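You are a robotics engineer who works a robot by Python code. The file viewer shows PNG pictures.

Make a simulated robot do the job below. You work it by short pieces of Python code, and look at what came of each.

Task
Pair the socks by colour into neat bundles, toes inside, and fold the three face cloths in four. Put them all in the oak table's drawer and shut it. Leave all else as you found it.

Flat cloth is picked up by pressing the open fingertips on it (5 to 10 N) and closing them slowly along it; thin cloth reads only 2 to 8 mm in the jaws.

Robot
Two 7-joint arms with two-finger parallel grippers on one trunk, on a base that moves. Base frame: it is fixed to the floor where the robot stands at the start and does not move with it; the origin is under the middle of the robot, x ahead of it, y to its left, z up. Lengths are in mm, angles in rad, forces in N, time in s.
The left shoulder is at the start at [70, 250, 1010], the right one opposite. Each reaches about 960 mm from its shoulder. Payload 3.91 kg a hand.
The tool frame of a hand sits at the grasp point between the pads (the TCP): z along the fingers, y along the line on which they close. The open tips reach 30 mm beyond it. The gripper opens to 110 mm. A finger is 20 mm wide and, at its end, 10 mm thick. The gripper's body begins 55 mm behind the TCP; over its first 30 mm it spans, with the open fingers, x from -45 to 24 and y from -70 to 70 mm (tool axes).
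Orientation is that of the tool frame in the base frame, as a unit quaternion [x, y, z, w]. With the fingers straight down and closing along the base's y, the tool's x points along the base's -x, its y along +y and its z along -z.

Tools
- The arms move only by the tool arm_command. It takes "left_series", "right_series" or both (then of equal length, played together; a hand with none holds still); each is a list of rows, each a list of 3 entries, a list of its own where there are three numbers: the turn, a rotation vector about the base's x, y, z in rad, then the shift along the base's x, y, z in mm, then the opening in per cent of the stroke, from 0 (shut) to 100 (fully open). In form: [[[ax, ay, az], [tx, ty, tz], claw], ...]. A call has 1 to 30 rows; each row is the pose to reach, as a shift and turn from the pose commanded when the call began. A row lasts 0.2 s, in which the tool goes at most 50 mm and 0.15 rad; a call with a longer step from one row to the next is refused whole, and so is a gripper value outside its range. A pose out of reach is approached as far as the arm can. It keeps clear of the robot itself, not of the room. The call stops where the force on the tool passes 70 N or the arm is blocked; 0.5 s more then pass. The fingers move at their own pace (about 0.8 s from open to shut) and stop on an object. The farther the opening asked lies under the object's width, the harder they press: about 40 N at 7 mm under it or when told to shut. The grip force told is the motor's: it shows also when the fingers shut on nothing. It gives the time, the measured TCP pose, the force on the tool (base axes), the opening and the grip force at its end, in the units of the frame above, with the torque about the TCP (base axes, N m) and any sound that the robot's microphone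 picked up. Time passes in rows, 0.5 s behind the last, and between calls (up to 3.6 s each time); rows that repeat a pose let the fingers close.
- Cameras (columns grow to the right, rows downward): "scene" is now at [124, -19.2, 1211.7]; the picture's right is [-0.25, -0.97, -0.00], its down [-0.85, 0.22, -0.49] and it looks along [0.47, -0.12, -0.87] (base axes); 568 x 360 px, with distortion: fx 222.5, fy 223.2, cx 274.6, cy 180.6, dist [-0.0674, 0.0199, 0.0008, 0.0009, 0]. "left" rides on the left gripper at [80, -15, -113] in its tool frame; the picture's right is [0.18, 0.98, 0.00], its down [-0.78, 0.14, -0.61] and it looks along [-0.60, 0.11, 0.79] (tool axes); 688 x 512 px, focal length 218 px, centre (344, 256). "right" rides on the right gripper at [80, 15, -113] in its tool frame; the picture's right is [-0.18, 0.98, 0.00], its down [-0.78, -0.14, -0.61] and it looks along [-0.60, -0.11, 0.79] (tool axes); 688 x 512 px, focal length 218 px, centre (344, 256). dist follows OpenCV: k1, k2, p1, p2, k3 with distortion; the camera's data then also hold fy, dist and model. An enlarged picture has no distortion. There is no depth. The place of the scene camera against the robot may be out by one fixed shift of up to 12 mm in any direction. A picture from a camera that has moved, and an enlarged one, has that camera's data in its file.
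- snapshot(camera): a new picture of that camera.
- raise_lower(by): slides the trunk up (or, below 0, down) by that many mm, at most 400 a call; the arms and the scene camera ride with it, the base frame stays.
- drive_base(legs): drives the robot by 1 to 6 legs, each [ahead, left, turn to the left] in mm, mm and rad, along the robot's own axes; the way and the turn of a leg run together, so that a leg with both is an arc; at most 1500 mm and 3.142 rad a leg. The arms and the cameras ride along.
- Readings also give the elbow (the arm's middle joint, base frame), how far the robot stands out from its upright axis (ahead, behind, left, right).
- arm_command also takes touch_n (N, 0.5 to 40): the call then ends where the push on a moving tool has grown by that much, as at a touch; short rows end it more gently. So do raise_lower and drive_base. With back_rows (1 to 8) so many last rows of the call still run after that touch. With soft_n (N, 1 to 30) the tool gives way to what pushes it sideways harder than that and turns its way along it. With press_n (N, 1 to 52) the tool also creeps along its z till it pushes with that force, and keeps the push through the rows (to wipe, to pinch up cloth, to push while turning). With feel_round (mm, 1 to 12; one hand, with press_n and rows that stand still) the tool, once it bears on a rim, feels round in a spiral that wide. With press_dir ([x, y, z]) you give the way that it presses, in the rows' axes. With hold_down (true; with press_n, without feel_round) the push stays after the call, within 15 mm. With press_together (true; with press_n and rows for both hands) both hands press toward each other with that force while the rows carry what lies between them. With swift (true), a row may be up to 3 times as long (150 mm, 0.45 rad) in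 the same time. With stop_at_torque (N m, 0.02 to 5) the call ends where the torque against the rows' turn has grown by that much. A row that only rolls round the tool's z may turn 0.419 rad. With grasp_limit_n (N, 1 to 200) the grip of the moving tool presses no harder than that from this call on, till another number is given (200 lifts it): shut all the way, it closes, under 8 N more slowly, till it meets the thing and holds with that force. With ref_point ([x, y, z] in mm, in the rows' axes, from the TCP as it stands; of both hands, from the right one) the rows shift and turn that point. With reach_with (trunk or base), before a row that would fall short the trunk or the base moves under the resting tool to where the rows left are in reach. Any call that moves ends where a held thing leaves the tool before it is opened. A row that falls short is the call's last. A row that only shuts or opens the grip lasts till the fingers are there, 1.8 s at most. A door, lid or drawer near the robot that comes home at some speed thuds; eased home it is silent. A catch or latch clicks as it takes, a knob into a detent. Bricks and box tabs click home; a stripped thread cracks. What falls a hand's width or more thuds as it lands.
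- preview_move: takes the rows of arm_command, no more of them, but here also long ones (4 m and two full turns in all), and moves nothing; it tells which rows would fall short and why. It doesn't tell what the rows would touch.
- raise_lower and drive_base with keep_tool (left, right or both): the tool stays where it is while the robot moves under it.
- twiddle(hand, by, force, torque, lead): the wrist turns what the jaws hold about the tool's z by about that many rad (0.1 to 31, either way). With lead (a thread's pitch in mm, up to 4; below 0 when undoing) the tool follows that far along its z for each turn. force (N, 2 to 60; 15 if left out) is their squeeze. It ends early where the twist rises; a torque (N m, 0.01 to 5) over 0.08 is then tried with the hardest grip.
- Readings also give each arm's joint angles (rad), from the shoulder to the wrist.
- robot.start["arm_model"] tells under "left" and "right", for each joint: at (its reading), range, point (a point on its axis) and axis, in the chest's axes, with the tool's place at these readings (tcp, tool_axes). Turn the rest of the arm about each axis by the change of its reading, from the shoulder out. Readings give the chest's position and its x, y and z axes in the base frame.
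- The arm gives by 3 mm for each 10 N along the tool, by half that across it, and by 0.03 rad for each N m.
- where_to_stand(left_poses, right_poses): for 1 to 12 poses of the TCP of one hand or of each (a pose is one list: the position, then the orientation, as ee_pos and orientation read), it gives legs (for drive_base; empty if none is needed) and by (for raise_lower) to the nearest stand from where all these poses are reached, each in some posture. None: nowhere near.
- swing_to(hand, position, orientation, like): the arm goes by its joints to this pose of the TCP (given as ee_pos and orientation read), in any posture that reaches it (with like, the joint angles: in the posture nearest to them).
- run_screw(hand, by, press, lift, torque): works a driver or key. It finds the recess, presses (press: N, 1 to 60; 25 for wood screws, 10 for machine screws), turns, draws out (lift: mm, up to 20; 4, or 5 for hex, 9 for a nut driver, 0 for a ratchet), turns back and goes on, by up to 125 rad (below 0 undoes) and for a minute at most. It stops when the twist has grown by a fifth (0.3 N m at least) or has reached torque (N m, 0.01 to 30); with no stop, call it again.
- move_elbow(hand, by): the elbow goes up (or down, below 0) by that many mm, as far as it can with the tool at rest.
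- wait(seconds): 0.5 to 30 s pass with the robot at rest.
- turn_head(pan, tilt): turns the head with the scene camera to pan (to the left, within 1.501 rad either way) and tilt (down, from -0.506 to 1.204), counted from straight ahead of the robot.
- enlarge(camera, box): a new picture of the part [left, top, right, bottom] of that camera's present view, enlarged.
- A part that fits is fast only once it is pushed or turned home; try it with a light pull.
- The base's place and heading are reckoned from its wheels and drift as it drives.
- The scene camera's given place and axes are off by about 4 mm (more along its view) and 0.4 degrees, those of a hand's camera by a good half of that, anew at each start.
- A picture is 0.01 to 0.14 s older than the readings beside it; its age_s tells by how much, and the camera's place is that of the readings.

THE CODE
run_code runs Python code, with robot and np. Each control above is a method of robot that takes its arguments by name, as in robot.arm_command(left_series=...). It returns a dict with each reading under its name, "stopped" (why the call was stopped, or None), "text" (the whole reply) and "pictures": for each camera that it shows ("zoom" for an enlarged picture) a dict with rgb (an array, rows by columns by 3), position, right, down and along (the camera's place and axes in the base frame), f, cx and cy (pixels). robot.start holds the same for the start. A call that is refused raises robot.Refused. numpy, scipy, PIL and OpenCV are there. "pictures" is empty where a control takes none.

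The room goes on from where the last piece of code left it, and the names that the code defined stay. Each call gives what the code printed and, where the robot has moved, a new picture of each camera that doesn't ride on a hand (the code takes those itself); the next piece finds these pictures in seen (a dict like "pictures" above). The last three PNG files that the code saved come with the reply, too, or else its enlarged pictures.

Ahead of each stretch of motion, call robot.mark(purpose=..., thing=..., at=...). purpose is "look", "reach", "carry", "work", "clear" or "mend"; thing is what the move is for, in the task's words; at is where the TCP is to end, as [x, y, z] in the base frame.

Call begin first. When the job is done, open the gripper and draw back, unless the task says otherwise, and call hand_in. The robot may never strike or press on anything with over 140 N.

Request:
begin()

```text
The code runs in /workdir/runs/start0.
time: 0.0
left_ee_pos: [495.5, 65.0, 900.4]
left_orientation: [0.003, 1.0, 0.004, 0.0]
left_force: [0.0, 0.0, 0.0]
left_ft_torque: [0.0, 0.0, 0.0]
left_grip_width: 110.0
left_finger_force: 0.0
left_joint angles: [1.669, 0.508, -1.463, 1.943, 1.705, -1.689, 1.443]
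left_elbow: [427.1, 427.1, 1047.9]
right_ee_pos: [419.0, -378.7, 848.7]
right_orientation: [-0.001, 1.0, -0.001, -0.004]
right_force: [0.0, 0.0, 0.0]
right_ft_torque: [0.0, 0.0, 0.0]
right_grip_width: 110.0
right_finger_force: 0.1
right_joint angles: [1.243, 1.382, -1.117, 2.244, 1.607, -1.716, 0.85]
right_elbow: [160.0, -640.2, 989.1]
trunk travel left (down, up): [-445.0, 495.0]
robot x, y, heading: [-1.2, -2.8, -0.001]
stands out: [540.0, 290.0, 490.0, 720.0]
chest position: [3.3, -1.3, 1010.0]
chest axes: [[1.0, 0.0, -0.0033], [0.0, 1.0, 0.0011], [0.0033, -0.0011, 1.0]]
head pan, tilt: [-0.25, 1.061]
at 0 s; pictures: scene
```

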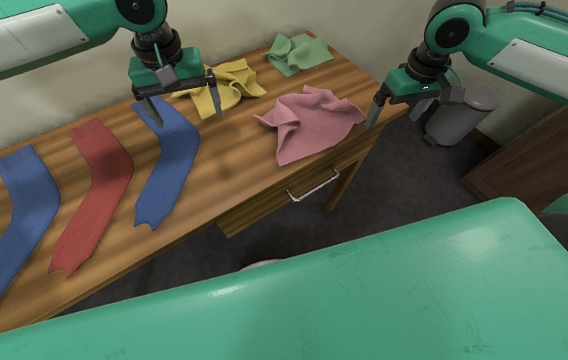

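```python
import numpy as np, json
from PIL import Image
print({k:v for k,v in robot.start.items() if k not in('pictures',)})
for k,p in robot.start['pictures'].items():
    print(k,{a:b for a,b in p.items() if a!='rgb'})
pl=robot.snapshot(camera='left'); pr=robot.snapshot(camera='right')
print(pl['text'])
for n,p in (('left',pl),('right',pr)):
    q=p['pictures'][n]
    print({a:b for a,b in q.items() if a!='rgb'})
    Image.fromarray(q['rgb']).save(f'{n}0.png')
print([m for m in dir(robot) if not m.startswith('_')])
```

```text
{'stopped': None, 'text': 'time: 0.0\nleft_ee_pos: [495.5, 65.0, 900.4]\nleft_orientation: [0.003, 1.0, 0.004, 0.0]\nleft_force: [0.0, 0.0, 0.0]\nleft_ft_torque: [0.0, 0.0, 0.0]\nleft_grip_width: 110.0\nleft_finger_force: 0.0\nleft_joint angles: [1.669, 0.508, -1.463, 1.943, 1.705, -1.689, 1.443]\nleft_elbow: [427.1, 427.1, 1047.9]\nright_ee_pos: [419.0, -378.7, 848.7]\nright_orientation: [-0.001, 1.0, -0.001, -0.004]\nright_force: [0.0, 0.0, 0.0]\nright_ft_torque: [0.0, 0.0, 0.0]\nright_grip_width: 110.0\nright_finger_force: 0.1\nright_joint angles: [1.243, 1.382, -1.117, 2.244, 1.607, -1.716, 0.85]\nright_elbow: [160.0, -640.2, 989.1]\ntrunk travel left (down, up): [-445.0, 495.0]\nrobot x, y, heading: [-1.2, -2.8, -0.001]\nstands out: [540.0, 290.0, 490.0, 720.0]\nchest position: [3.3, -1.3, 1010.0]\nchest axes: [[1.0, 0.0, -0.0033], [0.0, 1.0, 0.0011], [0.0033, -0.0011, 1.0]]\nhead pan, tilt: [-0.25, 1.061]', 'time': 0.0, 'left_ee_pos': [495.5, 65.0, 900.4], 'left_orientation': [0.003, 1.0, 0.004, 0.0], 'left_force': [0.0, 0.0, 0.0], 'left_ft_torque': [0.0, 0.0, 0.0], 'left_grip_width': 110.0, 'left_finger_force': 0.0, 'left_joint angles': [1.669, 0.508, -1.463, 1.943, 1.705, -1.689, 1.443], 'left_elbow': [427.1, 427.1, 1047.9], 'right_ee_pos':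 [419.0, -378.7, 848.7], 'right_orientation': [-0.001, 1.0, -0.001, -0.004], 'right_force': [0.0, 0.0, 0.0], 'right_ft_torque': [0.0, 0.0, 0.0], 'right_grip_width': 110.0, 'right_finger_force': 0.1, 'right_joint angles': [1.243, 1.382, -1.117, 2.244, 1.607, -1.716, 0.85], 'right_elbow': [160.0, -640.2, 989.1], 'trunk travel left (down, up)': [-445.0, 495.0], 'robot x, y, heading': [-1.2, -2.8, -0.001], 'stands out': [540.0, 290.0, 490.0, 720.0], 'chest position': [3.3, -1.3, 1010.0], 'chest axes': [[1.0, 0.0, -0.0033], [0.0, 1.0, 0.0011], [0.0033, -0.0011, 1.0]], 'head pan, tilt': [-0.25, 1.061], 'arm_model': {'left': {'at': [1.66871, 0.50789, -1.46189, 1.94325, 1.70484, -1.69018, 1.44286], 'range': [[-1.15192, 2.96706], [-0.40143, 2.56563], [-2.56563, 2.56563], [0.03491, 2.51327], [-2.86234, 2.86234], [-2.00713, 2.00713], [-3.00197, 3.00197]], 'point': [[66.7, 175.6, 0.4], [66.7, 251.2, 0.3], [171.0, 309.5, 10.8], [423.8, 428.3, 38.5], [457.8, 314.4, 54.9], [488.3, 66.3, 83.9], [488.7, 66.6, 28.9]], 'axis': [[0.0, -1.0, 0.0011], [-0.101, 0.0011, 0.9949], [-0.8693, -0.4864, -0.0877], [0.153, -0.0961, -0.9835], [-0.1215, 0.9859, -0.1152], [-0.9924, -0.123, -0.0064], [-0.0059, -0.0047, 1.0]], 'slides': [False, False, False, False, False, False, False], 'tcp': [489.5, 67.2, -106.1], 'tool_axes': [[-1.0, 0.0046, -0.0059], [0.0045, 1.0, 0.0048], [0.0059, 0.0047, -1.0]]}, 'right': {'at': [1.2425, 1.3823, -1.11753, 2.24449, 1.60675, -1.71514, 0.85015], 'range': [[-1.15192, 2.96706], [-0.40143, 2.56563], [-2.56563, 2.56563], [0.03491, 2.51327], [-2.86234, 2.86234], [-2.00713, 2.00713], [-3.00197, 3.00197]], 'point': [[66.7, -173.2, 0.8], [66.7, -248.8, 0.8], [88.0, -366.7, -6.2], [157.2, -638.4, -20.0], [249.4, -563.5, -2.6], [413.6, -376.2, 32.7], [413.6, -376.3, -22.3]], 'axis':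 [[0.0, -1.0, 0.0011], [-0.3194, -0.0011, -0.9476], [0.1776, -0.9824, -0.0587], [-0.1206, -0.0809, 0.9894], [0.6525, 0.7446, 0.1404], [0.7519, -0.6592, 0.0015], [-0.0011, -0.0035, -1.0]], 'slides': [False, False, False, False, False, False, False], 'tcp': [413.4, -376.8, -157.3], 'tool_axes': [[-1.0, -0.0009, 0.0011], [-0.0009, 1.0, -0.0035], [-0.0011, -0.0035, -1.0]]}}}
scene {'position': array([ 124. ,  -19.2, 1211.7]), 'right': array([-2.466e-01, -9.691e-01, -3.000e-04]), 'down': array([-0.8474,  0.2158, -0.4852]), 'along': array([ 0.4702, -0.1194, -0.8744]), 'f': 222.5, 'cx': 274.6, 'cy': 180.6, 'fy': 223.2, 'dist': array([-0.0674,  0.0199,  0.0008,  0.0009,  0.    ]), 'model': 'radial', 'age_s': 0.045}
right {'position': array([ 340.5, -364.3,  963. ]), 'right': array([ 0.1774,  0.9842, -0.0032]), 'down': array([ 0.7804, -0.1386,  0.6097]), 'along': array([ 0.5996, -0.1107, -0.7927]), 'f': 218.1, 'cx': 344.0, 'cy': 256.0, 'age_s': 0.045}
left {'position': array([ 416.2,   50.2, 1013. ]), 'right': array([-0.1736,  0.9848,  0.0062]), 'down': array([0.7765, 0.133 , 0.6159]), 'along': array([ 0.6058,  0.1118, -0.7878]), 'f': 218.1, 'cx': 344.0, 'cy': 256.0, 'age_s': 0.041}
taken
{'position': array([ 416.2,   50.2, 1013. ]), 'right': array([-0.1736,  0.9848,  0.0062]), 'down': array([0.7765, 0.133 , 0.6159]), 'along': array([ 0.6058,  0.1118, -0.7878]), 'f': 218.1, 'cx': 344.0, 'cy': 256.0, 'age_s': 0.041}
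{'position': array([ 340.5, -364.3,  963. ]), 'right': array([ 0.1774,  0.9842, -0.0032]), 'down': array([ 0.7804, -0.1386,  0.6097]), 'along': array([ 0.5996, -0.1107, -0.7927]), 'f': 218.1, 'cx': 344.0, 'cy': 256.0, 'age_s': 0.045}
['Refused', 'start']
at 0 s; pictures: left0.png, right0.png
```

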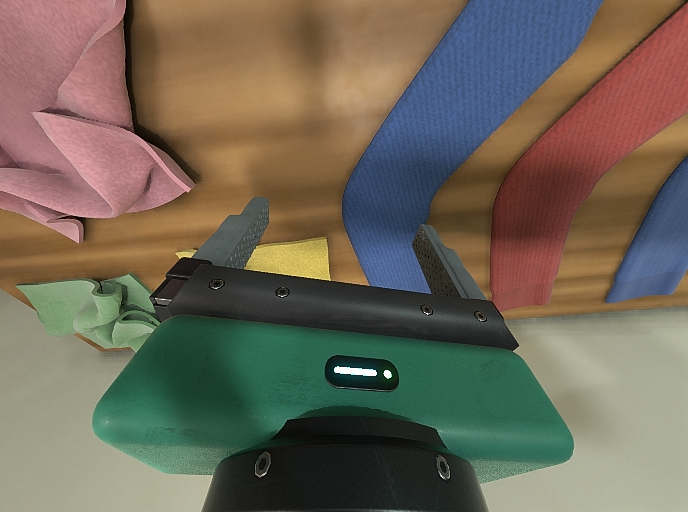

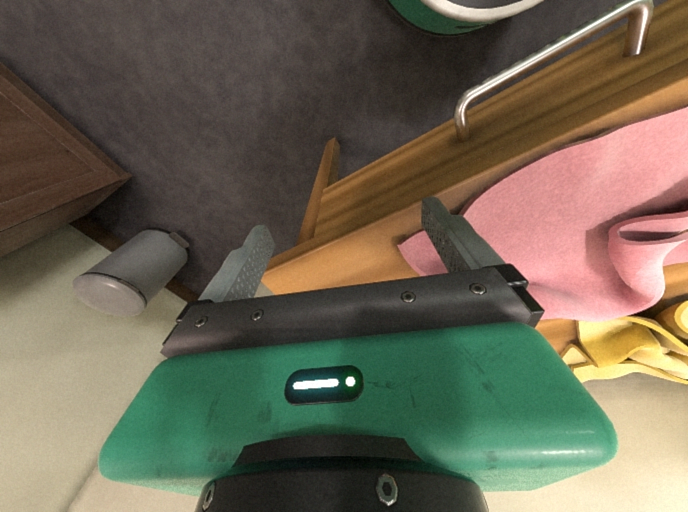

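```python
import cv2, pickle
P={}
P['s0']=robot.start['pictures']['scene']; P['l0']=pl['pictures']['left']; P['r0']=pr['pictures']['right']
def show(p,name,scale=2):
    im=Image.fromarray(p['rgb']); 
    if scale!=1: im=im.resize((int(im.width*scale),int(im.height*scale)),Image.LANCZOS)
    im.save(name+'.png')
z=robot.enlarge(camera='scene',box=[150,20,400,180]); print(z['pictures'].keys()); P['z0']=z['pictures']['zoom']; show(P['z0'],'z0',1)
print({a:b for a,b in P['z0'].items() if a!='rgb'},P['z0']['rgb'].shape)
robot.mark(purpose='look',thing='socks and table',at=[495.5,65,900.4])
r=robot.turn_head(pan=0.45,tilt=0.9)
print(r['text'])
P['s1']=robot.snapshot(camera='scene')['pictures']['scene']; show(P['s1'],'s1')
```

```text
dict_keys(['zoom'])
{'position': array([ 124. ,  -19.2, 1211.7]), 'right': array([-2.466e-01, -9.691e-01, -3.000e-04]), 'down': array([-0.8474,  0.2158, -0.4852]), 'along': array([ 0.4702, -0.1194, -0.8744]), 'f': 474.3, 'cx': 283.7, 'cy': 358.6, 'age_s': 0.045} (357, 568, 3)
time: 1.5
left_ee_pos: [495.8, 65.3, 900.6]
left_orientation: [0.003, 1.0, 0.005, -0.001]
left_force: [0.1, 0.0, 0.0]
left_ft_torque: [0.0, 0.0, 0.0]
left_grip_width: 110.0
left_finger_force: 0.0
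left_joint angles: [1.669, 0.508, -1.463, 1.943, 1.705, -1.691, 1.442]
left_elbow: [427.1, 427.1, 1047.9]
right_ee_pos: [419.2, -378.3, 848.6]
right_orientation: [-0.001, 1.0, 0.0, -0.004]
right_force: [0.0, 0.2, -0.1]
right_ft_torque: [-0.02, 0.0, 0.0]
right_grip_width: 110.0
right_finger_force: 0.2
right_joint angles: [1.243, 1.381, -1.117, 2.243, 1.607, -1.716, 0.85]
right_elbow: [161.0, -638.8, 989.1]
trunk travel left (down, up): [-445.0, 495.0]
robot x, y, heading: [-1.2, -2.8, -0.001]
stands out: [540.0, 290.0, 490.0, 720.0]
chest position: [3.3, -1.2, 1010.0]
chest axes: [[1.0, 0.0, -0.0033], [0.0, 1.0, 0.0011], [0.0033, -0.0011, 1.0]]
head pan, tilt: [0.45, 0.901]
at 1 s; pictures: scene, z0.png, s1.png
```

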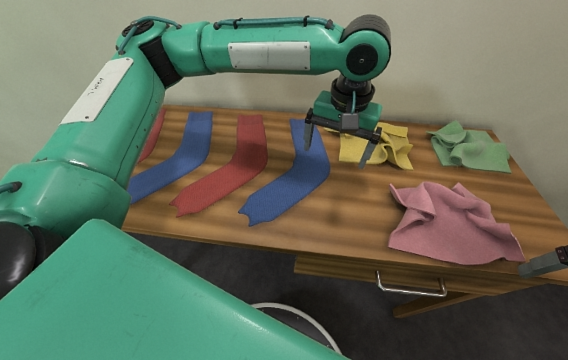

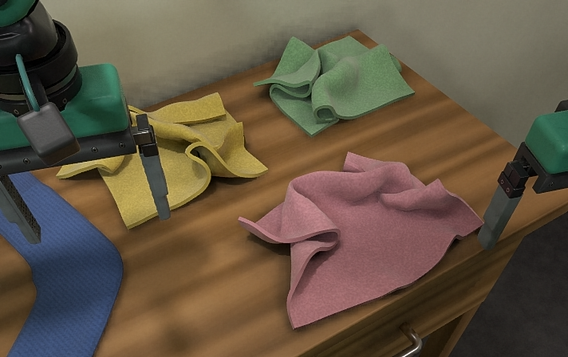

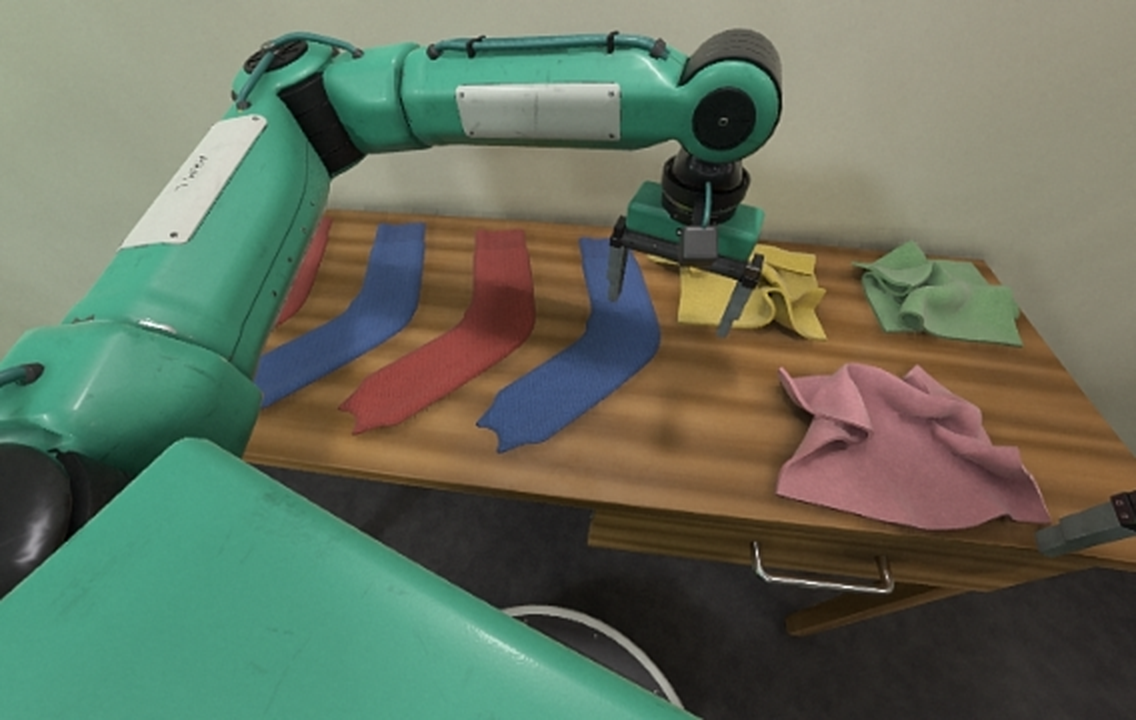

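```python
from scipy.spatial.transform import Rotation as Rot
from PIL import ImageDraw
def ray(p,u,v):
    f=p['f']; fy=p.get('fy',f)
    if p.get('dist') is not None:
        K=np.array([[f,0,p['cx']],[0,fy,p['cy']],[0,0,1.]])
        x,y=cv2.undistortPointsIter(np.array([[[u,v]]],float),K,np.array(p['dist'],float),None,None,(3,50,1e-9))[0,0]
    else: x,y=(u-p['cx'])/f,(v-p['cy'])/fy
    d=x*np.array(p['right'])+y*np.array(p['down'])+np.array(p['along'])
    return np.array(p['position'],float),d/np.linalg.norm(d)
def onz(p,u,v,z):
    o,d=ray(p,u,v); return o+d*(z-o[2])/d[2]
def proj(p,X):
    X=np.asarray(X,float); D=X-np.array(p['position'])
    a=D@np.array(p['along']); x=D@np.array(p['right'])/a; y=D@np.array(p['down'])/a
    if p.get('dist') is not None:
        k1,k2,p1,p2,k3=p['dist']; r2=x*x+y*y; s=1+k1*r2+k2*r2*r2+k3*r2**3
        x,y=x*s+2*p1*x*y+p2*(r2+2*x*x), y*s+p1*(r2+2*y*y)+2*p2*x*y
    u=p['f']*x+p['cx']; v=p.get('fy',p['f'])*y+p['cy']
    u=np.where(a>1,u,-1e4)
    return np.stack([u,v],-1)
def tri(*obs):
    A=np.zeros((3,3)); b=np.zeros(3); R=[]
    for p,u,v in obs:
        o,d=ray(p,u,v); M=np.eye(3)-np.outer(d,d); A+=M; b+=M@o; R.append((o,M))
    X=np.linalg.solve(A,b); return X.round(1),[round(float(np.linalg.norm(M@(X-o))),1) for o,M in R]
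print('pink tip',tri((P['z0'],239,220),(P['l0'],195,186),(P['s1'],390,184)))
print('yellow corner',tri((P['z0'],128,228),(P['l0'],328,238),(P['s1'],339.5,160.5)))
print('pink front corner',tri((P['z0'],293,329),(P['s1'],388,247)))
print('pink right corner',tri((P['z0'],482,229),(P['r0'],399,246),(P['s1'],524,260)))
print('red cuff',tri((P['l0'],551,304),(P['s1'],238.5,115)))
print('blue cuff',tri((P['l0'],607,302),(P['s1'],212.5,112)))
print('green corner',tri((P['z0'],313,136),(P['l0'],136,274),(P['s1'],443,165)))
print('handle L',tri((P['s0'],297,200),(P['r0'],648,5),(P['s1'],381,288)))
print('handle R',tri((P['s0'],338,176),(P['r0'],461,100),(P['s1'],445,294.5)))
```

```text
pink tip (array([507. , -65.1, 832. ]), [1.5, 5.0, 3.7])
yellow corner (array([549.1,  56.6, 812.4]), [1.6, 0.6, 1.9])
pink front corner (array([367.1, -90.4, 816.3]), [0.3, 0.3])
pink right corner (array([ 453.4, -337.5,  809.5]), [3.8, 0.7, 3.1])
red cuff (array([613.7, 397.1, 804.9]), [0.4, 0.4])
blue cuff (array([602.7, 492.2, 796.3]), [0.2, 0.2])
green corner (array([ 675.3, -200.4,  791.2]), [1.9, 6.6, 4.7])
handle L (array([ 329.3, -125.8,  709.3]), [2.6, 2.9, 1.7])
handle R (array([ 370.5, -255.6,  705.9]), [2.4, 1.6, 3.6])
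at 1 s; pictures: none, as the robot has not moved
```

```python
def ortho(p,z,xr,yr,s=1.0,ang=0.0,name=None,grid=50,org=(0,0)):
    # frame rotated by ang: a = ahead, b = left ; picture: up = +a, left = +b
    A=np.arange(xr[1],xr[0],-1/s); B=np.arange(yr[1],yr[0],-1/s)
    AA,BB=np.meshgrid(A,B,indexing='ij'); c,sn=np.cos(ang),np.sin(ang)
    X=np.stack([org[0]+c*AA-sn*BB,org[1]+sn*AA+c*BB,np.full_like(AA,z)],-1)
    uv=proj(p,X).astype(np.float32)
    im=cv2.remap(p['rgb'],uv[...,0],uv[...,1],cv2.INTER_CUBIC)
    if name:
        I=Image.fromarray(im); d=ImageDraw.Draw(I,'RGBA')
        if grid:
            for a in range(int(np.ceil(xr[0]/grid))*grid,int(xr[1])+1,grid):
                v=(xr[1]-a)*s; d.line([0,v,I.width,v],fill=(255,255,255,60)); d.text((2,v),str(a),fill=(255,255,0,255))
            for b in range(int(np.ceil(yr[0]/grid))*grid,int(yr[1])+1,grid):
                u=(yr[1]-b)*s; d.line([u,0,u,I.height],fill=(255,255,255,60)); d.text((u+2,2),str(b),fill=(255,255,0,255))
        I.save(name+'.png')
    return im
ortho(P['s1'],805,(100,900),(-500,800),1.0,0,'o1');
ortho(P['s0'],805,(100,900),(-500,800),1.0,0,'o0');
```

```text
at 1 s; pictures: o1.png, o0.png
```

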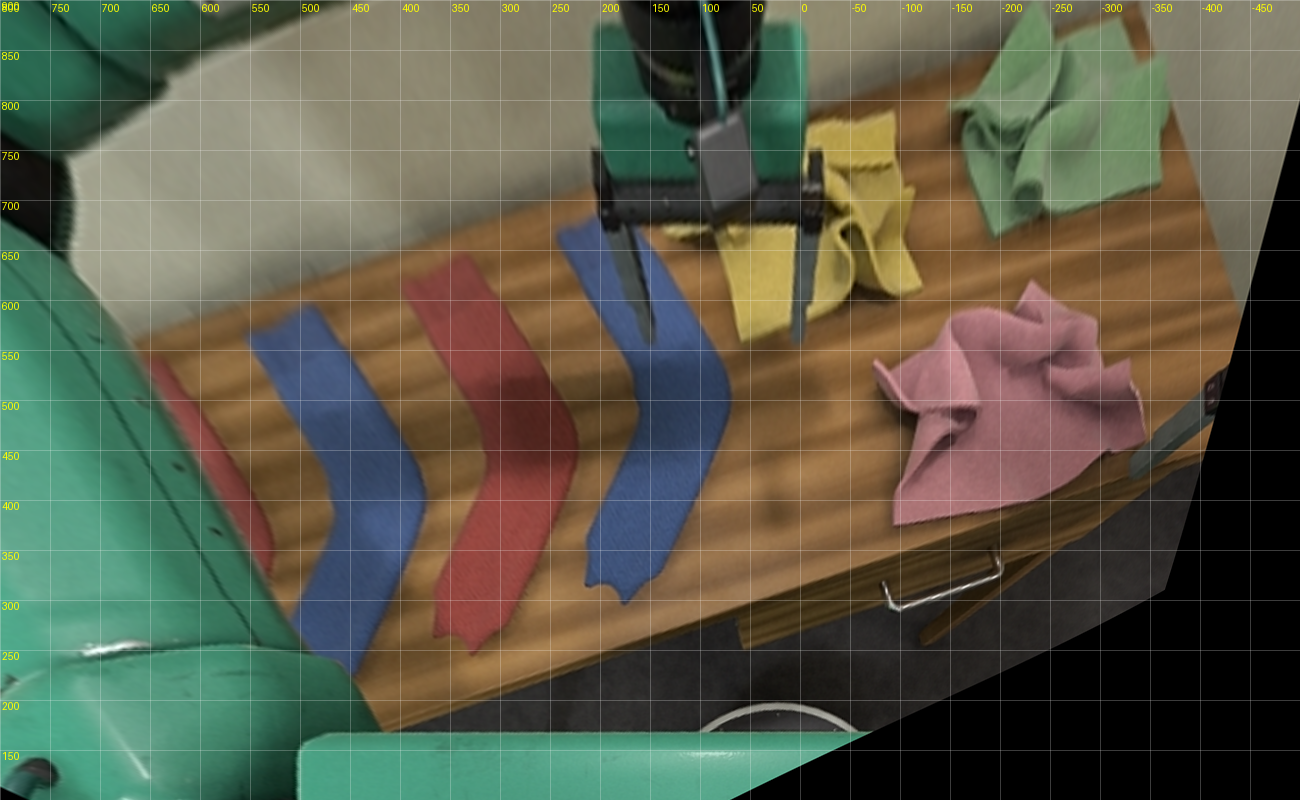

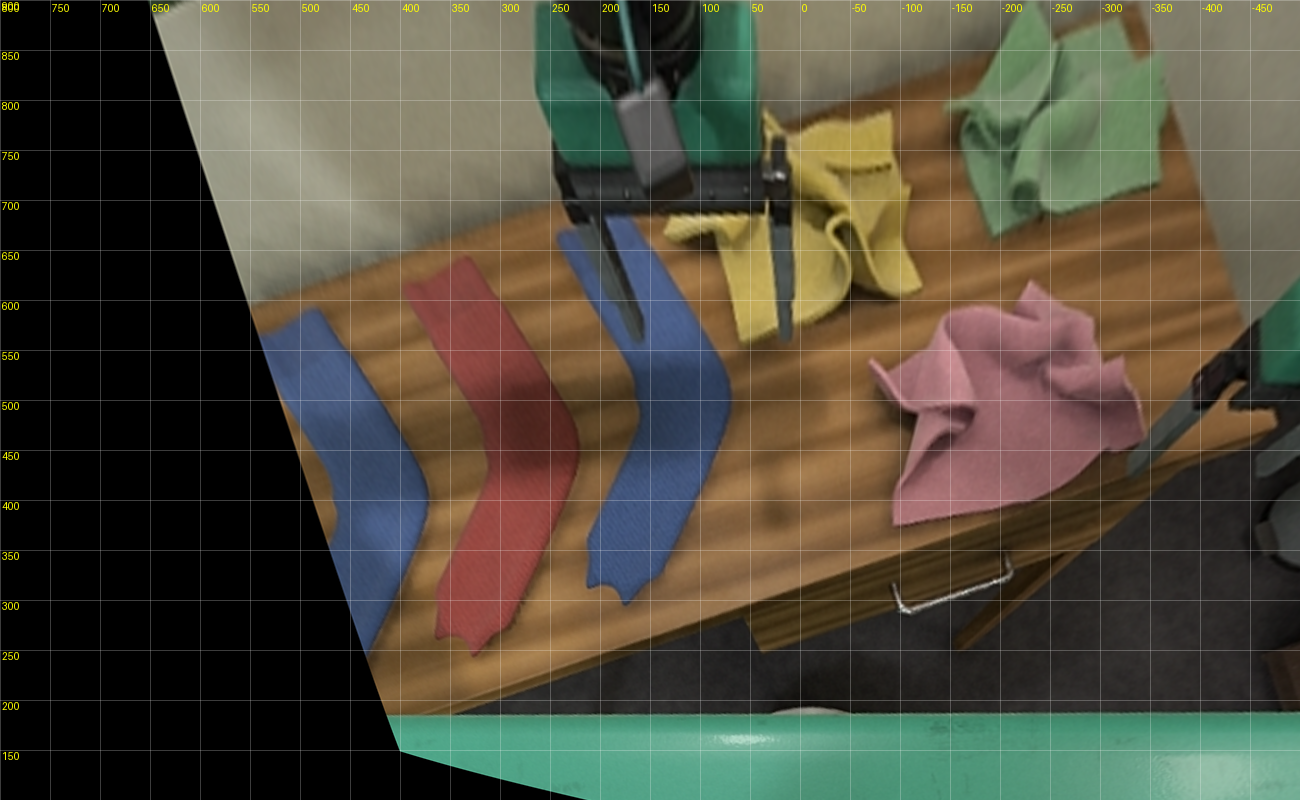

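```python
TA=0.323
ortho(P['s1'],805,(200,850),(-700,600),1.0,TA,'o1');
z=robot.enlarge(camera='scene',box=[120,100,350,240]); P['z1']=z['pictures']['zoom']; show(P['z1'],'z1',2)
z=robot.enlarge(camera='scene',box=[320,100,540,280]); P['z2']=z['pictures']['zoom']; show(P['z2'],'z2',2)
```

```text
at 1 s; pictures: o1.png, z1.png, z2.png
```

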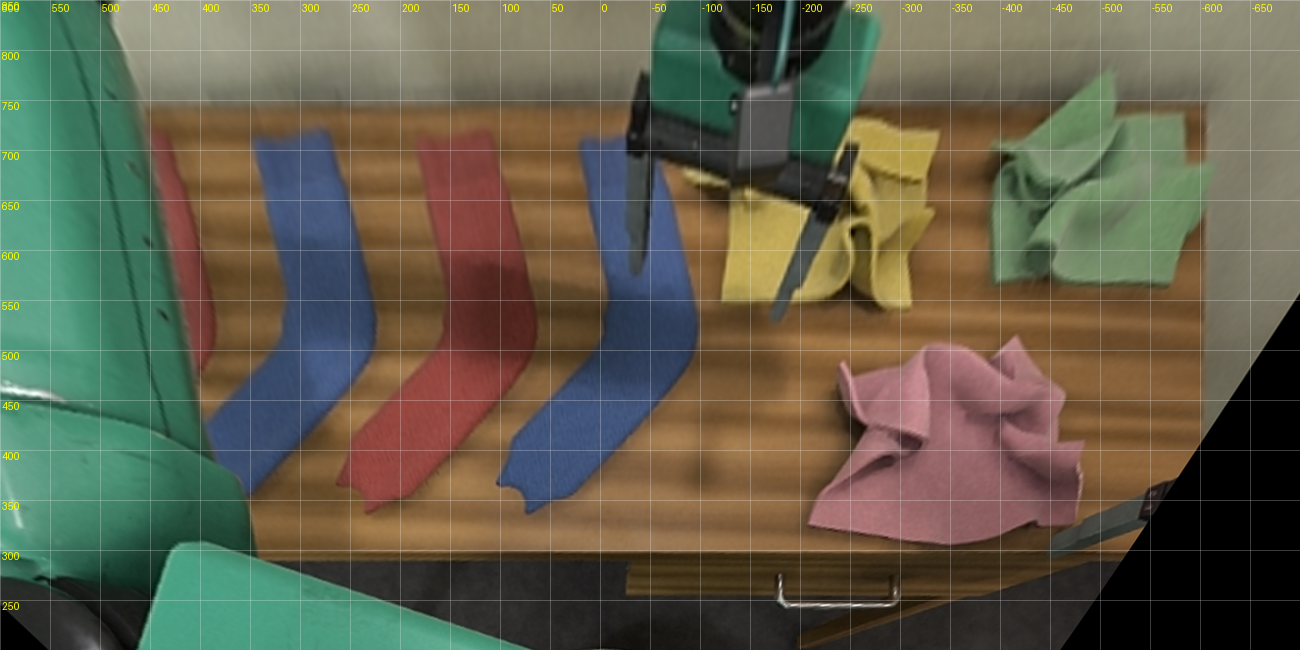

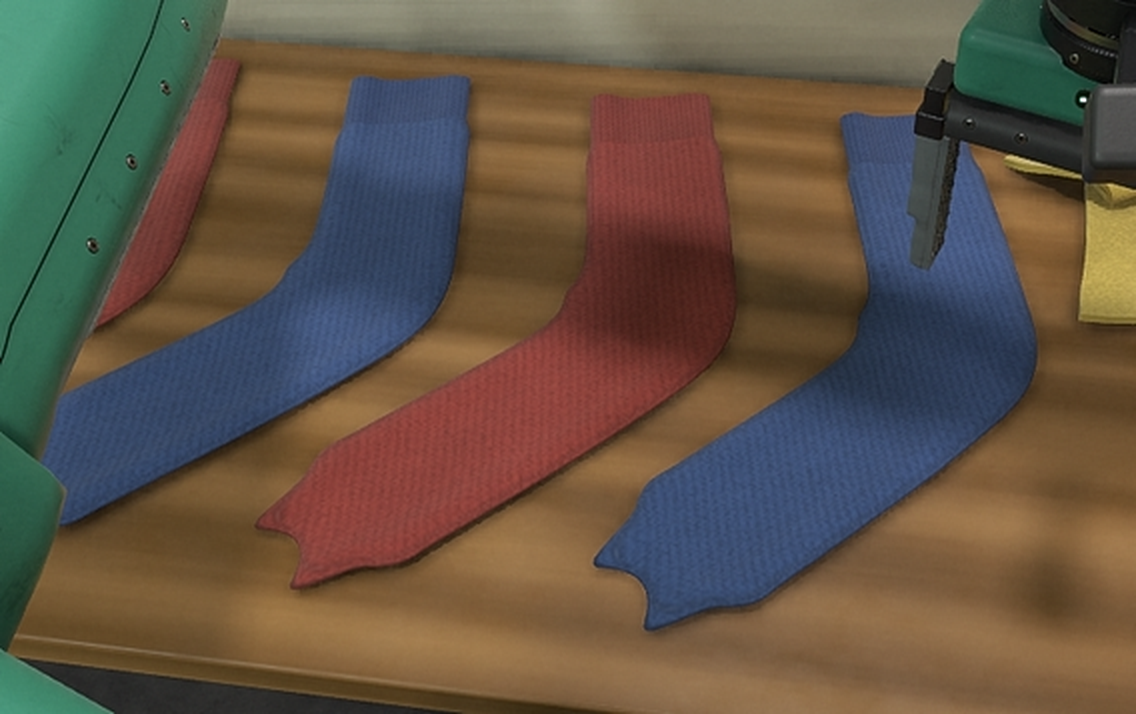

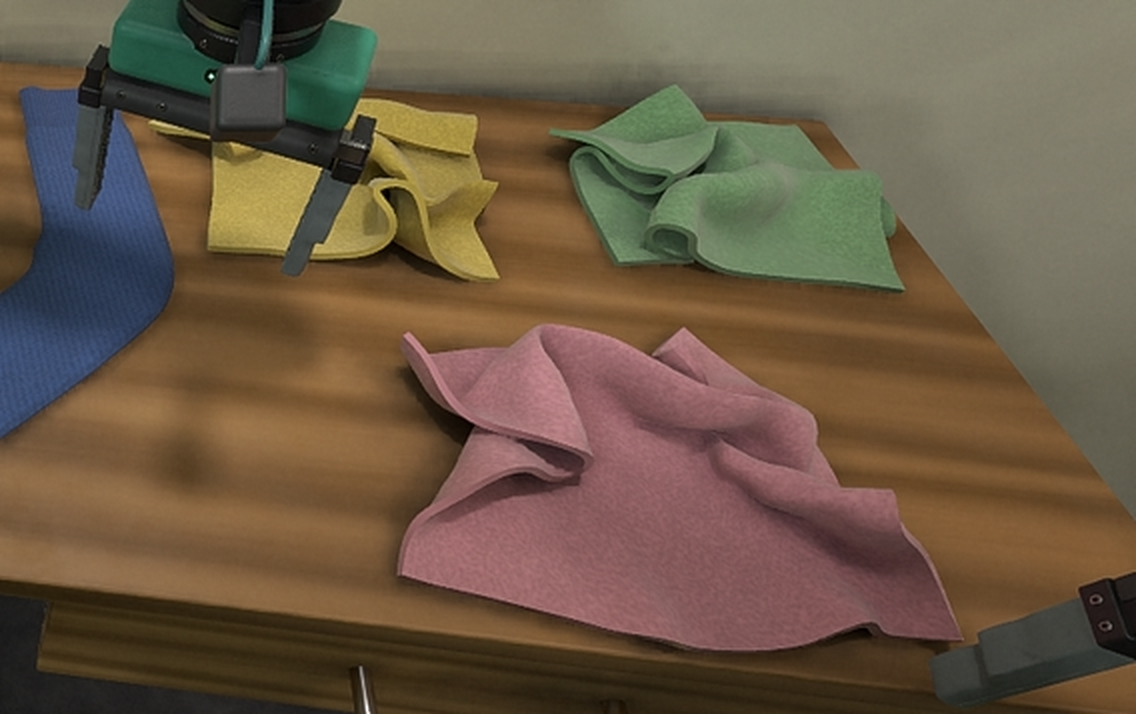

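```python
RT=Rot.from_rotvec([0,0,TA]).as_matrix()
def T(X): return (np.asarray(X,float)@RT)      # base -> table axes
def B(X): return (np.asarray(X,float)@RT.T)    # table -> base
ortho(P['s0'],0,(200,1300),(-1800,0),0.7,TA,'f0',grid=100);
ortho(P['r0'],0,(-200,1300),(-1800,0),0.6,TA,'f1',grid=100);
show(P['r0'],'r0',2)
for X in ([329.3,-125.8,709.3],[370.5,-255.6,705.9]): print(T(X))
```

```text
[ 272.34052055 -223.81861152  709.3       ]
[ 270.20977587 -359.98373161  705.9       ]
at 1 s; pictures: f0.png, f1.png, r0.png
```

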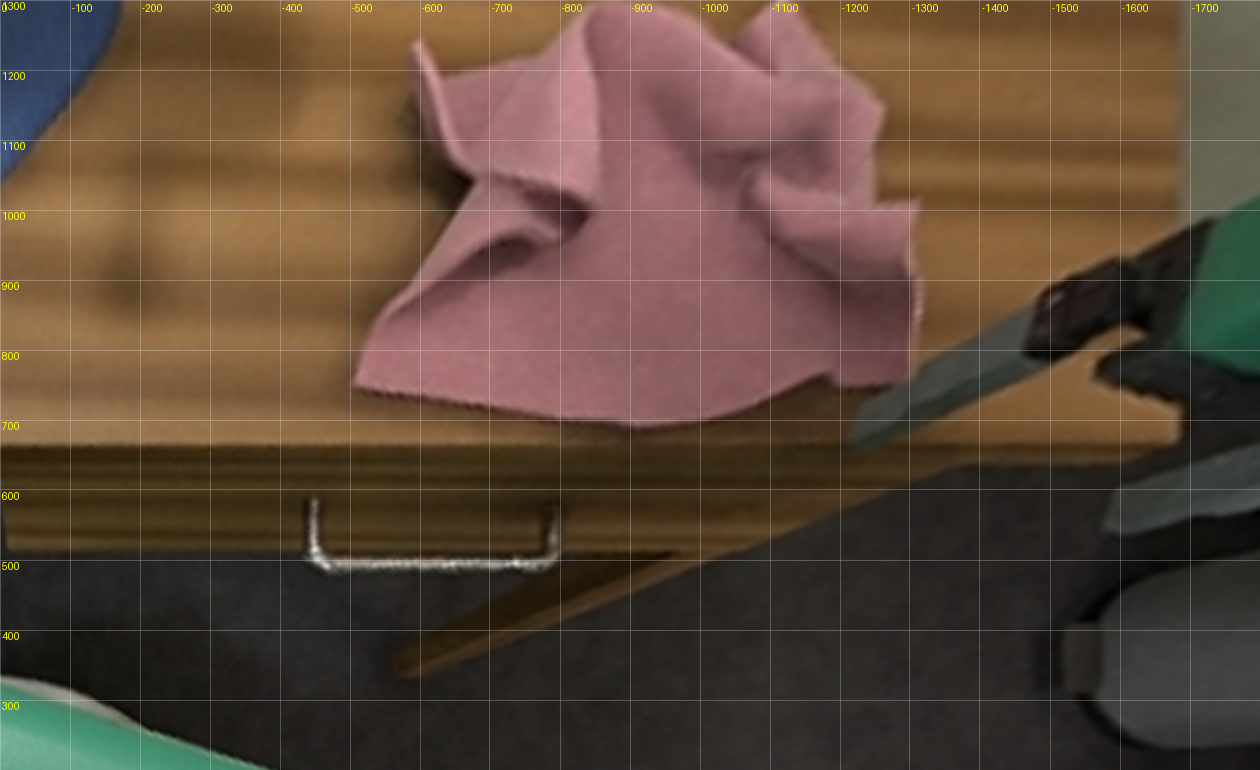

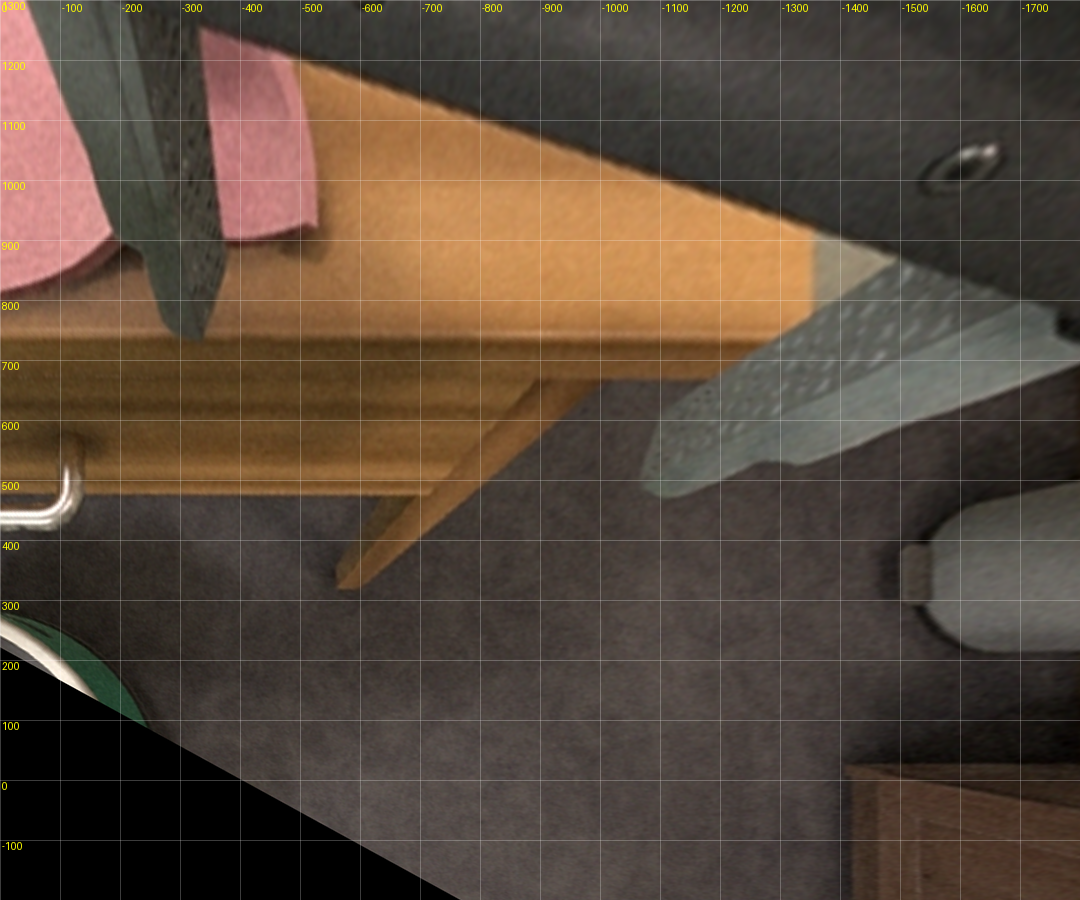

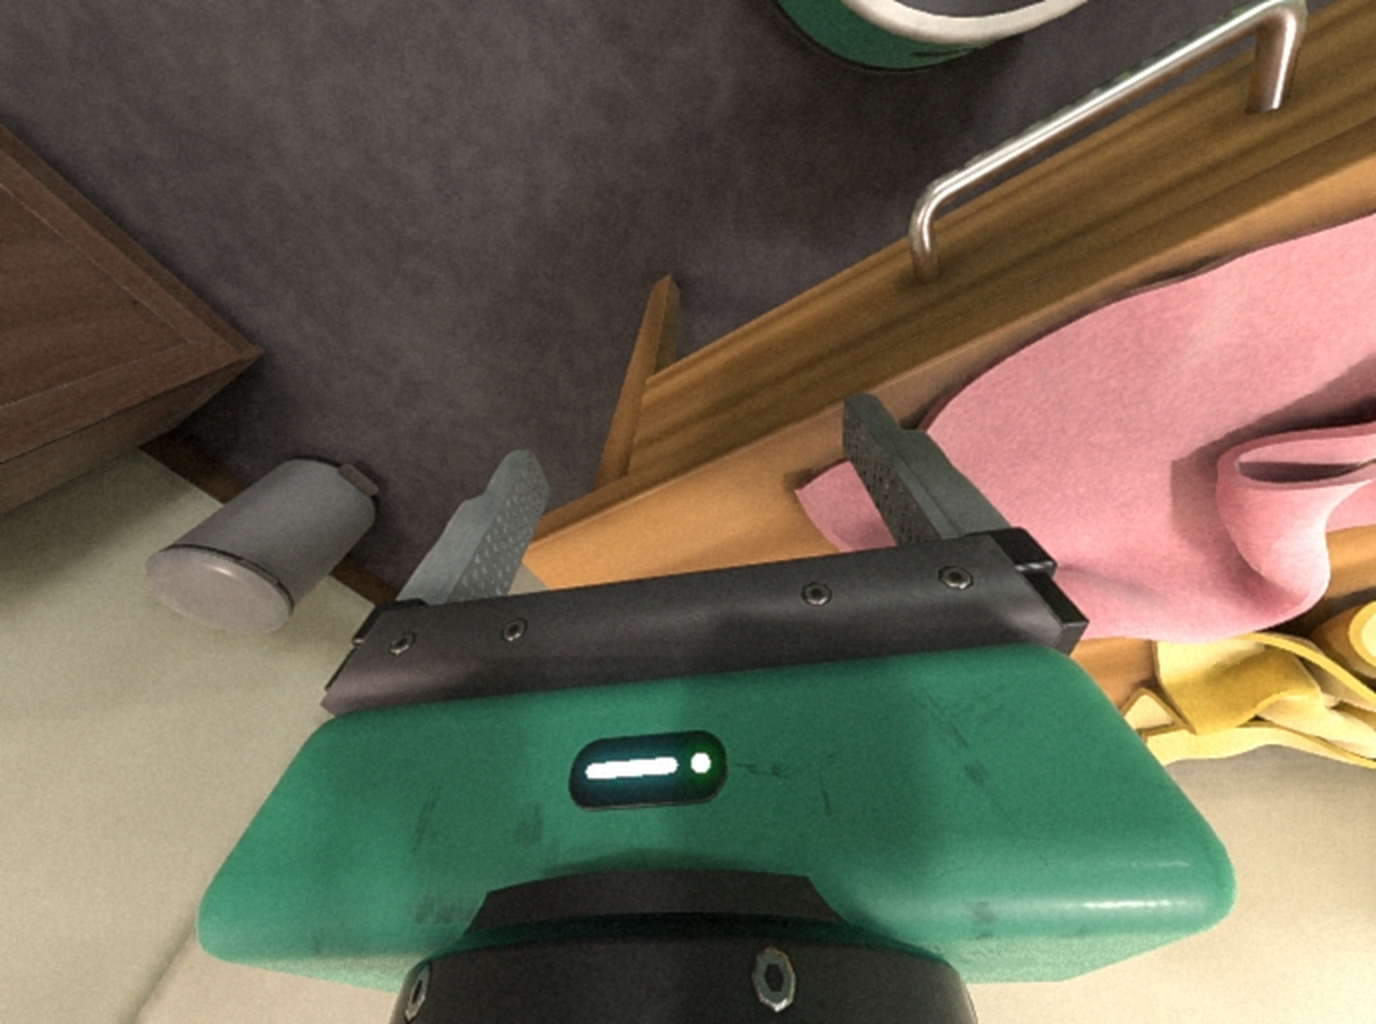

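```python
for u,v in [(172,442),(250,488),(400,582),(670,278)]:
    print(T(onz(P['r0'],u/2,v/2,0)).round())
def onb(p,u,v,b):
    o,d=ray(p,u,v); o=T(o); d=T(d); return o+d*(b-o[1])/d[1]
def ona(p,u,v,a):
    o,d=ray(p,u,v); o=T(o); d=T(d); return o+d*(a-o[0])/d[0]
for bb in (-1850,-1950):
  print(onb(P['r0'],150/2,990/2,bb).round(),onb(P['r0'],185/2,940/2,bb).round())
# drawer front
print('drawer front LB',tri((P['s0'],229,238),(P['s1'],294,272.5)), T(tri((P['s0'],229,238),(P['s1'],294,272.5))[0]))
print('post',T(tri((P['r0'],463,137),(P['s1'],440,279))[0]),T(tri((P['r0'],632,53),(P['s1'],377.5,271))[0]))
print('RB',ona(P['r0'],324,191,315),ona(P['s1'],294,272.5,315))
z=robot.enlarge(camera='scene',box=[280,240,480,330]); P['z3']=z['pictures']['zoom']; show(P['z3'],'z3',2)
show(P['l0'],'l0',2)
```

```text
[   48. -1835.     0.]
[  222. -1805.    -0.]
[  663. -1754.    -0.]
[ 328. -564.    0.]
[  755. -1850.   869.] [  758. -1850.   804.]
[  795. -1950.   862.] [  798. -1950.   793.]
drawer front LB (array([312.4,  65.9, 588.4]), [0.3, 0.3]) [317.16250546 -36.66763058 588.4       ]
post [ 305.05393935 -363.31603885  702.8       ] [ 307.95042596 -221.7127537   703.3       ]
RB [ 315.         -553.93831735  590.74701396] [315.         -36.41247406 596.90795883]
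at 1 s; pictures: z3.png, l0.png
```

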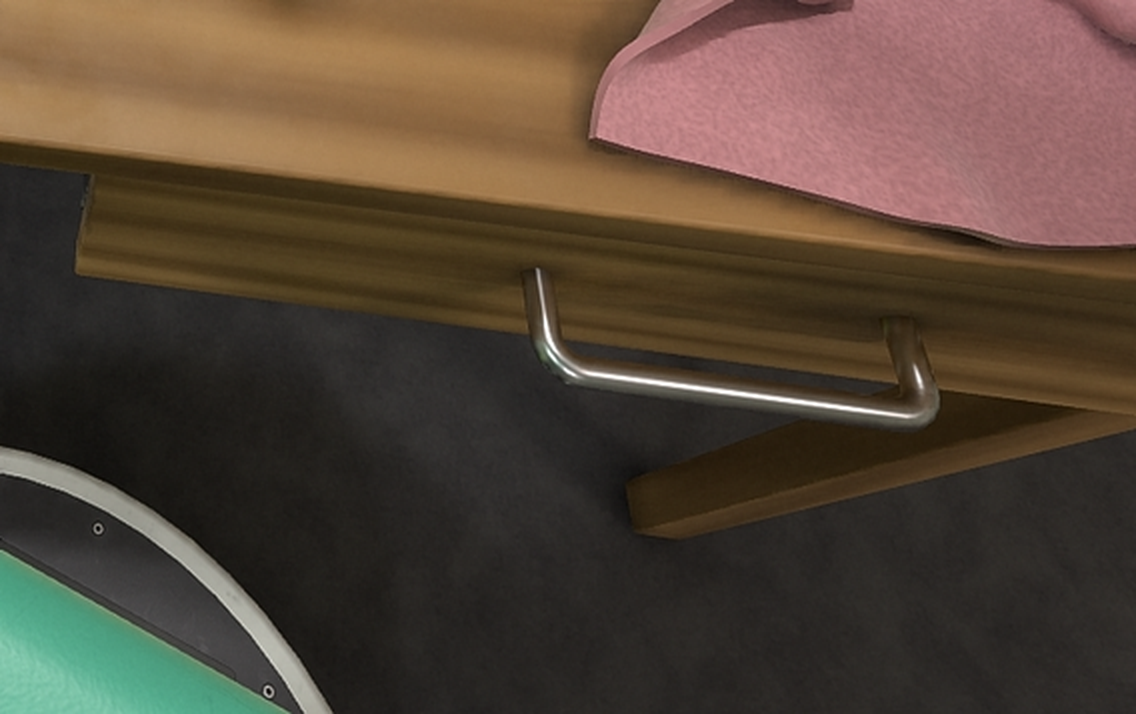

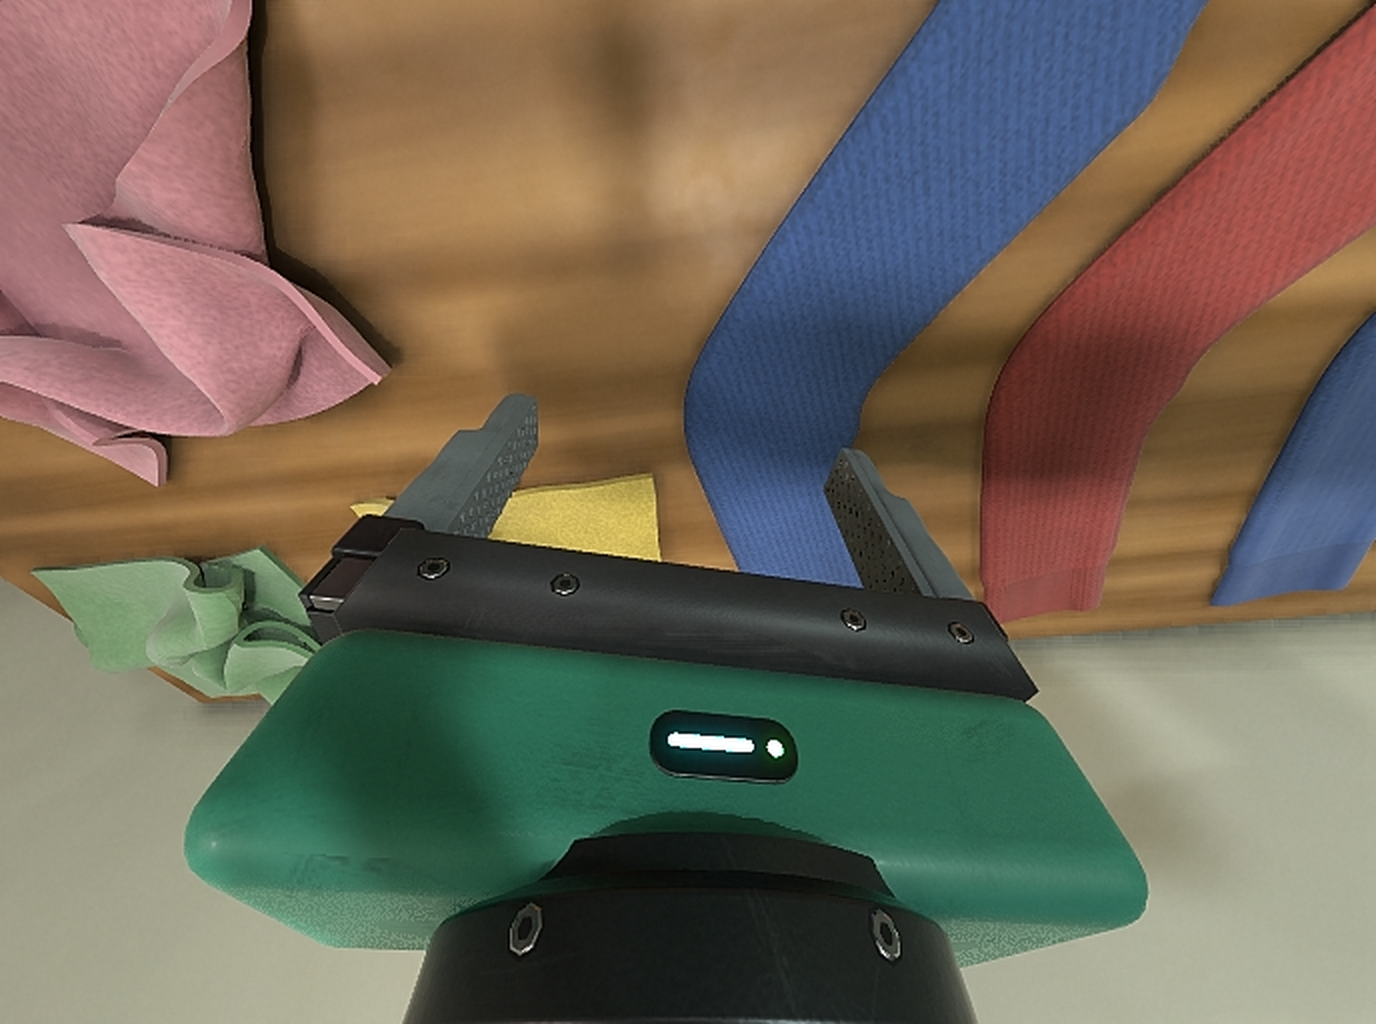

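```python
robot.mark(purpose='look',thing='left end of the table',at=[495.5,65,900.4])
r=robot.turn_head(pan=1.25,tilt=0.6)
P['s2']=robot.snapshot(camera='scene')['pictures']['scene']; show(P['s2'],'s2')
# gripper body size from the hand camera
Rl=Rot.from_quat(robot.start['left_orientation']).as_matrix(); pl0=np.array(robot.start['left_ee_pos'])
for u,v in [(185,860),(1148,890),(345,632),(1045,705),(520,396),(846,450)]:
    o,d=ray(P['l0'],u/2,v/2); o=(o-pl0)@Rl; d=d@Rl
    print((u,v),[(o+d*(x-o[0])/d[0]).round() for x in (8,24,30)])
```

```text
(185, 860) [array([  8., -60., -98.]), array([  24.,  -50., -101.]), array([  30.,  -46., -103.])]
(1148, 890) [array([  8.,  69., -96.]), array([  24.,   50., -100.]), array([  30.,   43., -101.])]
(345, 632) [array([  8., -61., -67.]), array([ 24., -50., -77.]), array([ 30., -46., -81.])]
(1045, 705) [array([  8.,  72., -67.]), array([ 24.,  53., -77.]), array([ 30.,  46., -81.])]
(520, 396) [array([  8., -61.,  32.]), array([ 24., -51.,  -0.]), array([ 30., -47., -13.])]
(846, 450) [array([ 8., 59., 33.]), array([24., 43., -0.]), array([ 30.,  37., -12.])]
at 3 s; pictures: scene, s2.png
```

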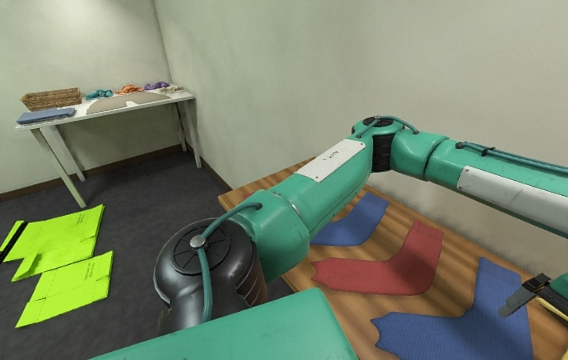

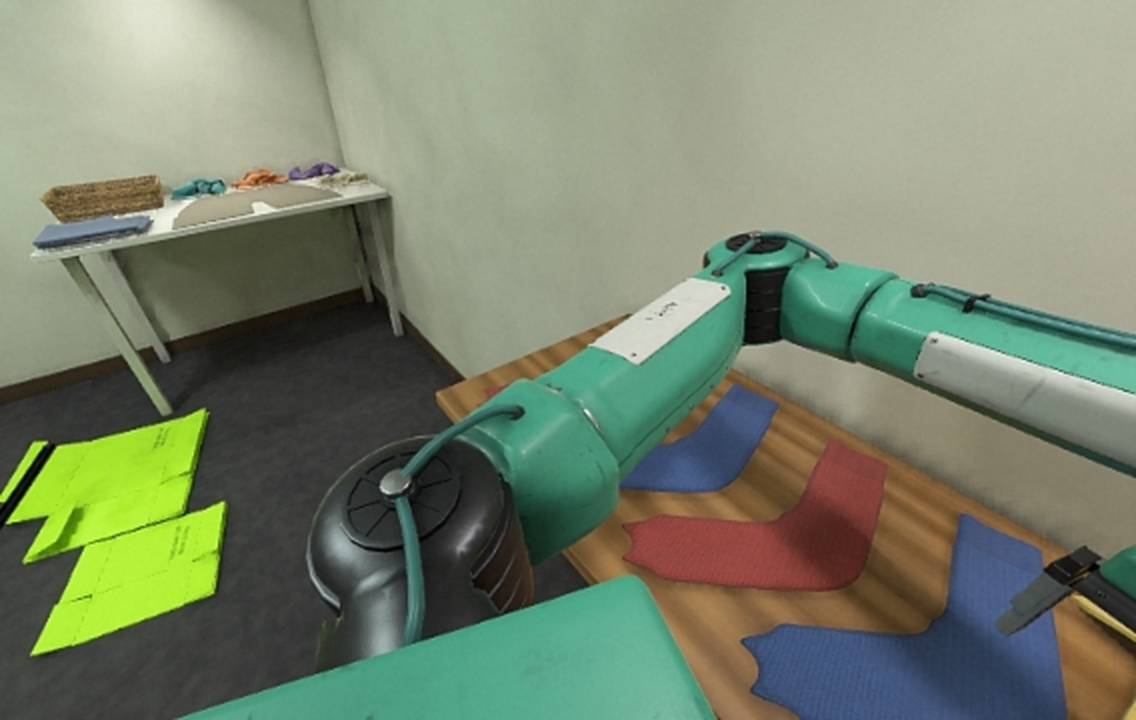

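```python
z=robot.enlarge(camera='scene',box=[75,70,200,125]); P['z4']=z['pictures']['zoom']; show(P['z4'],'z4',2)
z=robot.enlarge(camera='scene',box=[5,75,115,135]); show(z['pictures']['zoom'],'z5',2)
z=robot.enlarge(camera='scene',box=[180,130,320,220]); P['z6']=z['pictures']['zoom']; show(P['z6'],'z6',2)
for u,v in [(403,338),(440,372),(225,503),(215,594),(32,657)]:
    print(T(onz(P['s2'],u/2,v/2,0)).round())
for u,v in [(437,392),(625,315),(487,390),(737,383),(779,404),(836,438),(886,463)]:
    print(T(onz(P['s2'],u/2,v/2,805)).round())
```

```text
[ 707. 2194.    0.]
[ 731. 1777.    0.]
[-226. 1517.    0.]
[-288. 1162.    0.]
[-694. 1258.    0.]
[304. 626. 805.]
[733. 627. 805.]
[372. 581. 805.]
[715. 344. 805.]
[721. 271. 805.]
[716. 178. 805.]
[722. 111. 805.]
at 3 s; pictures: z4.png, z5.png, z6.png
```

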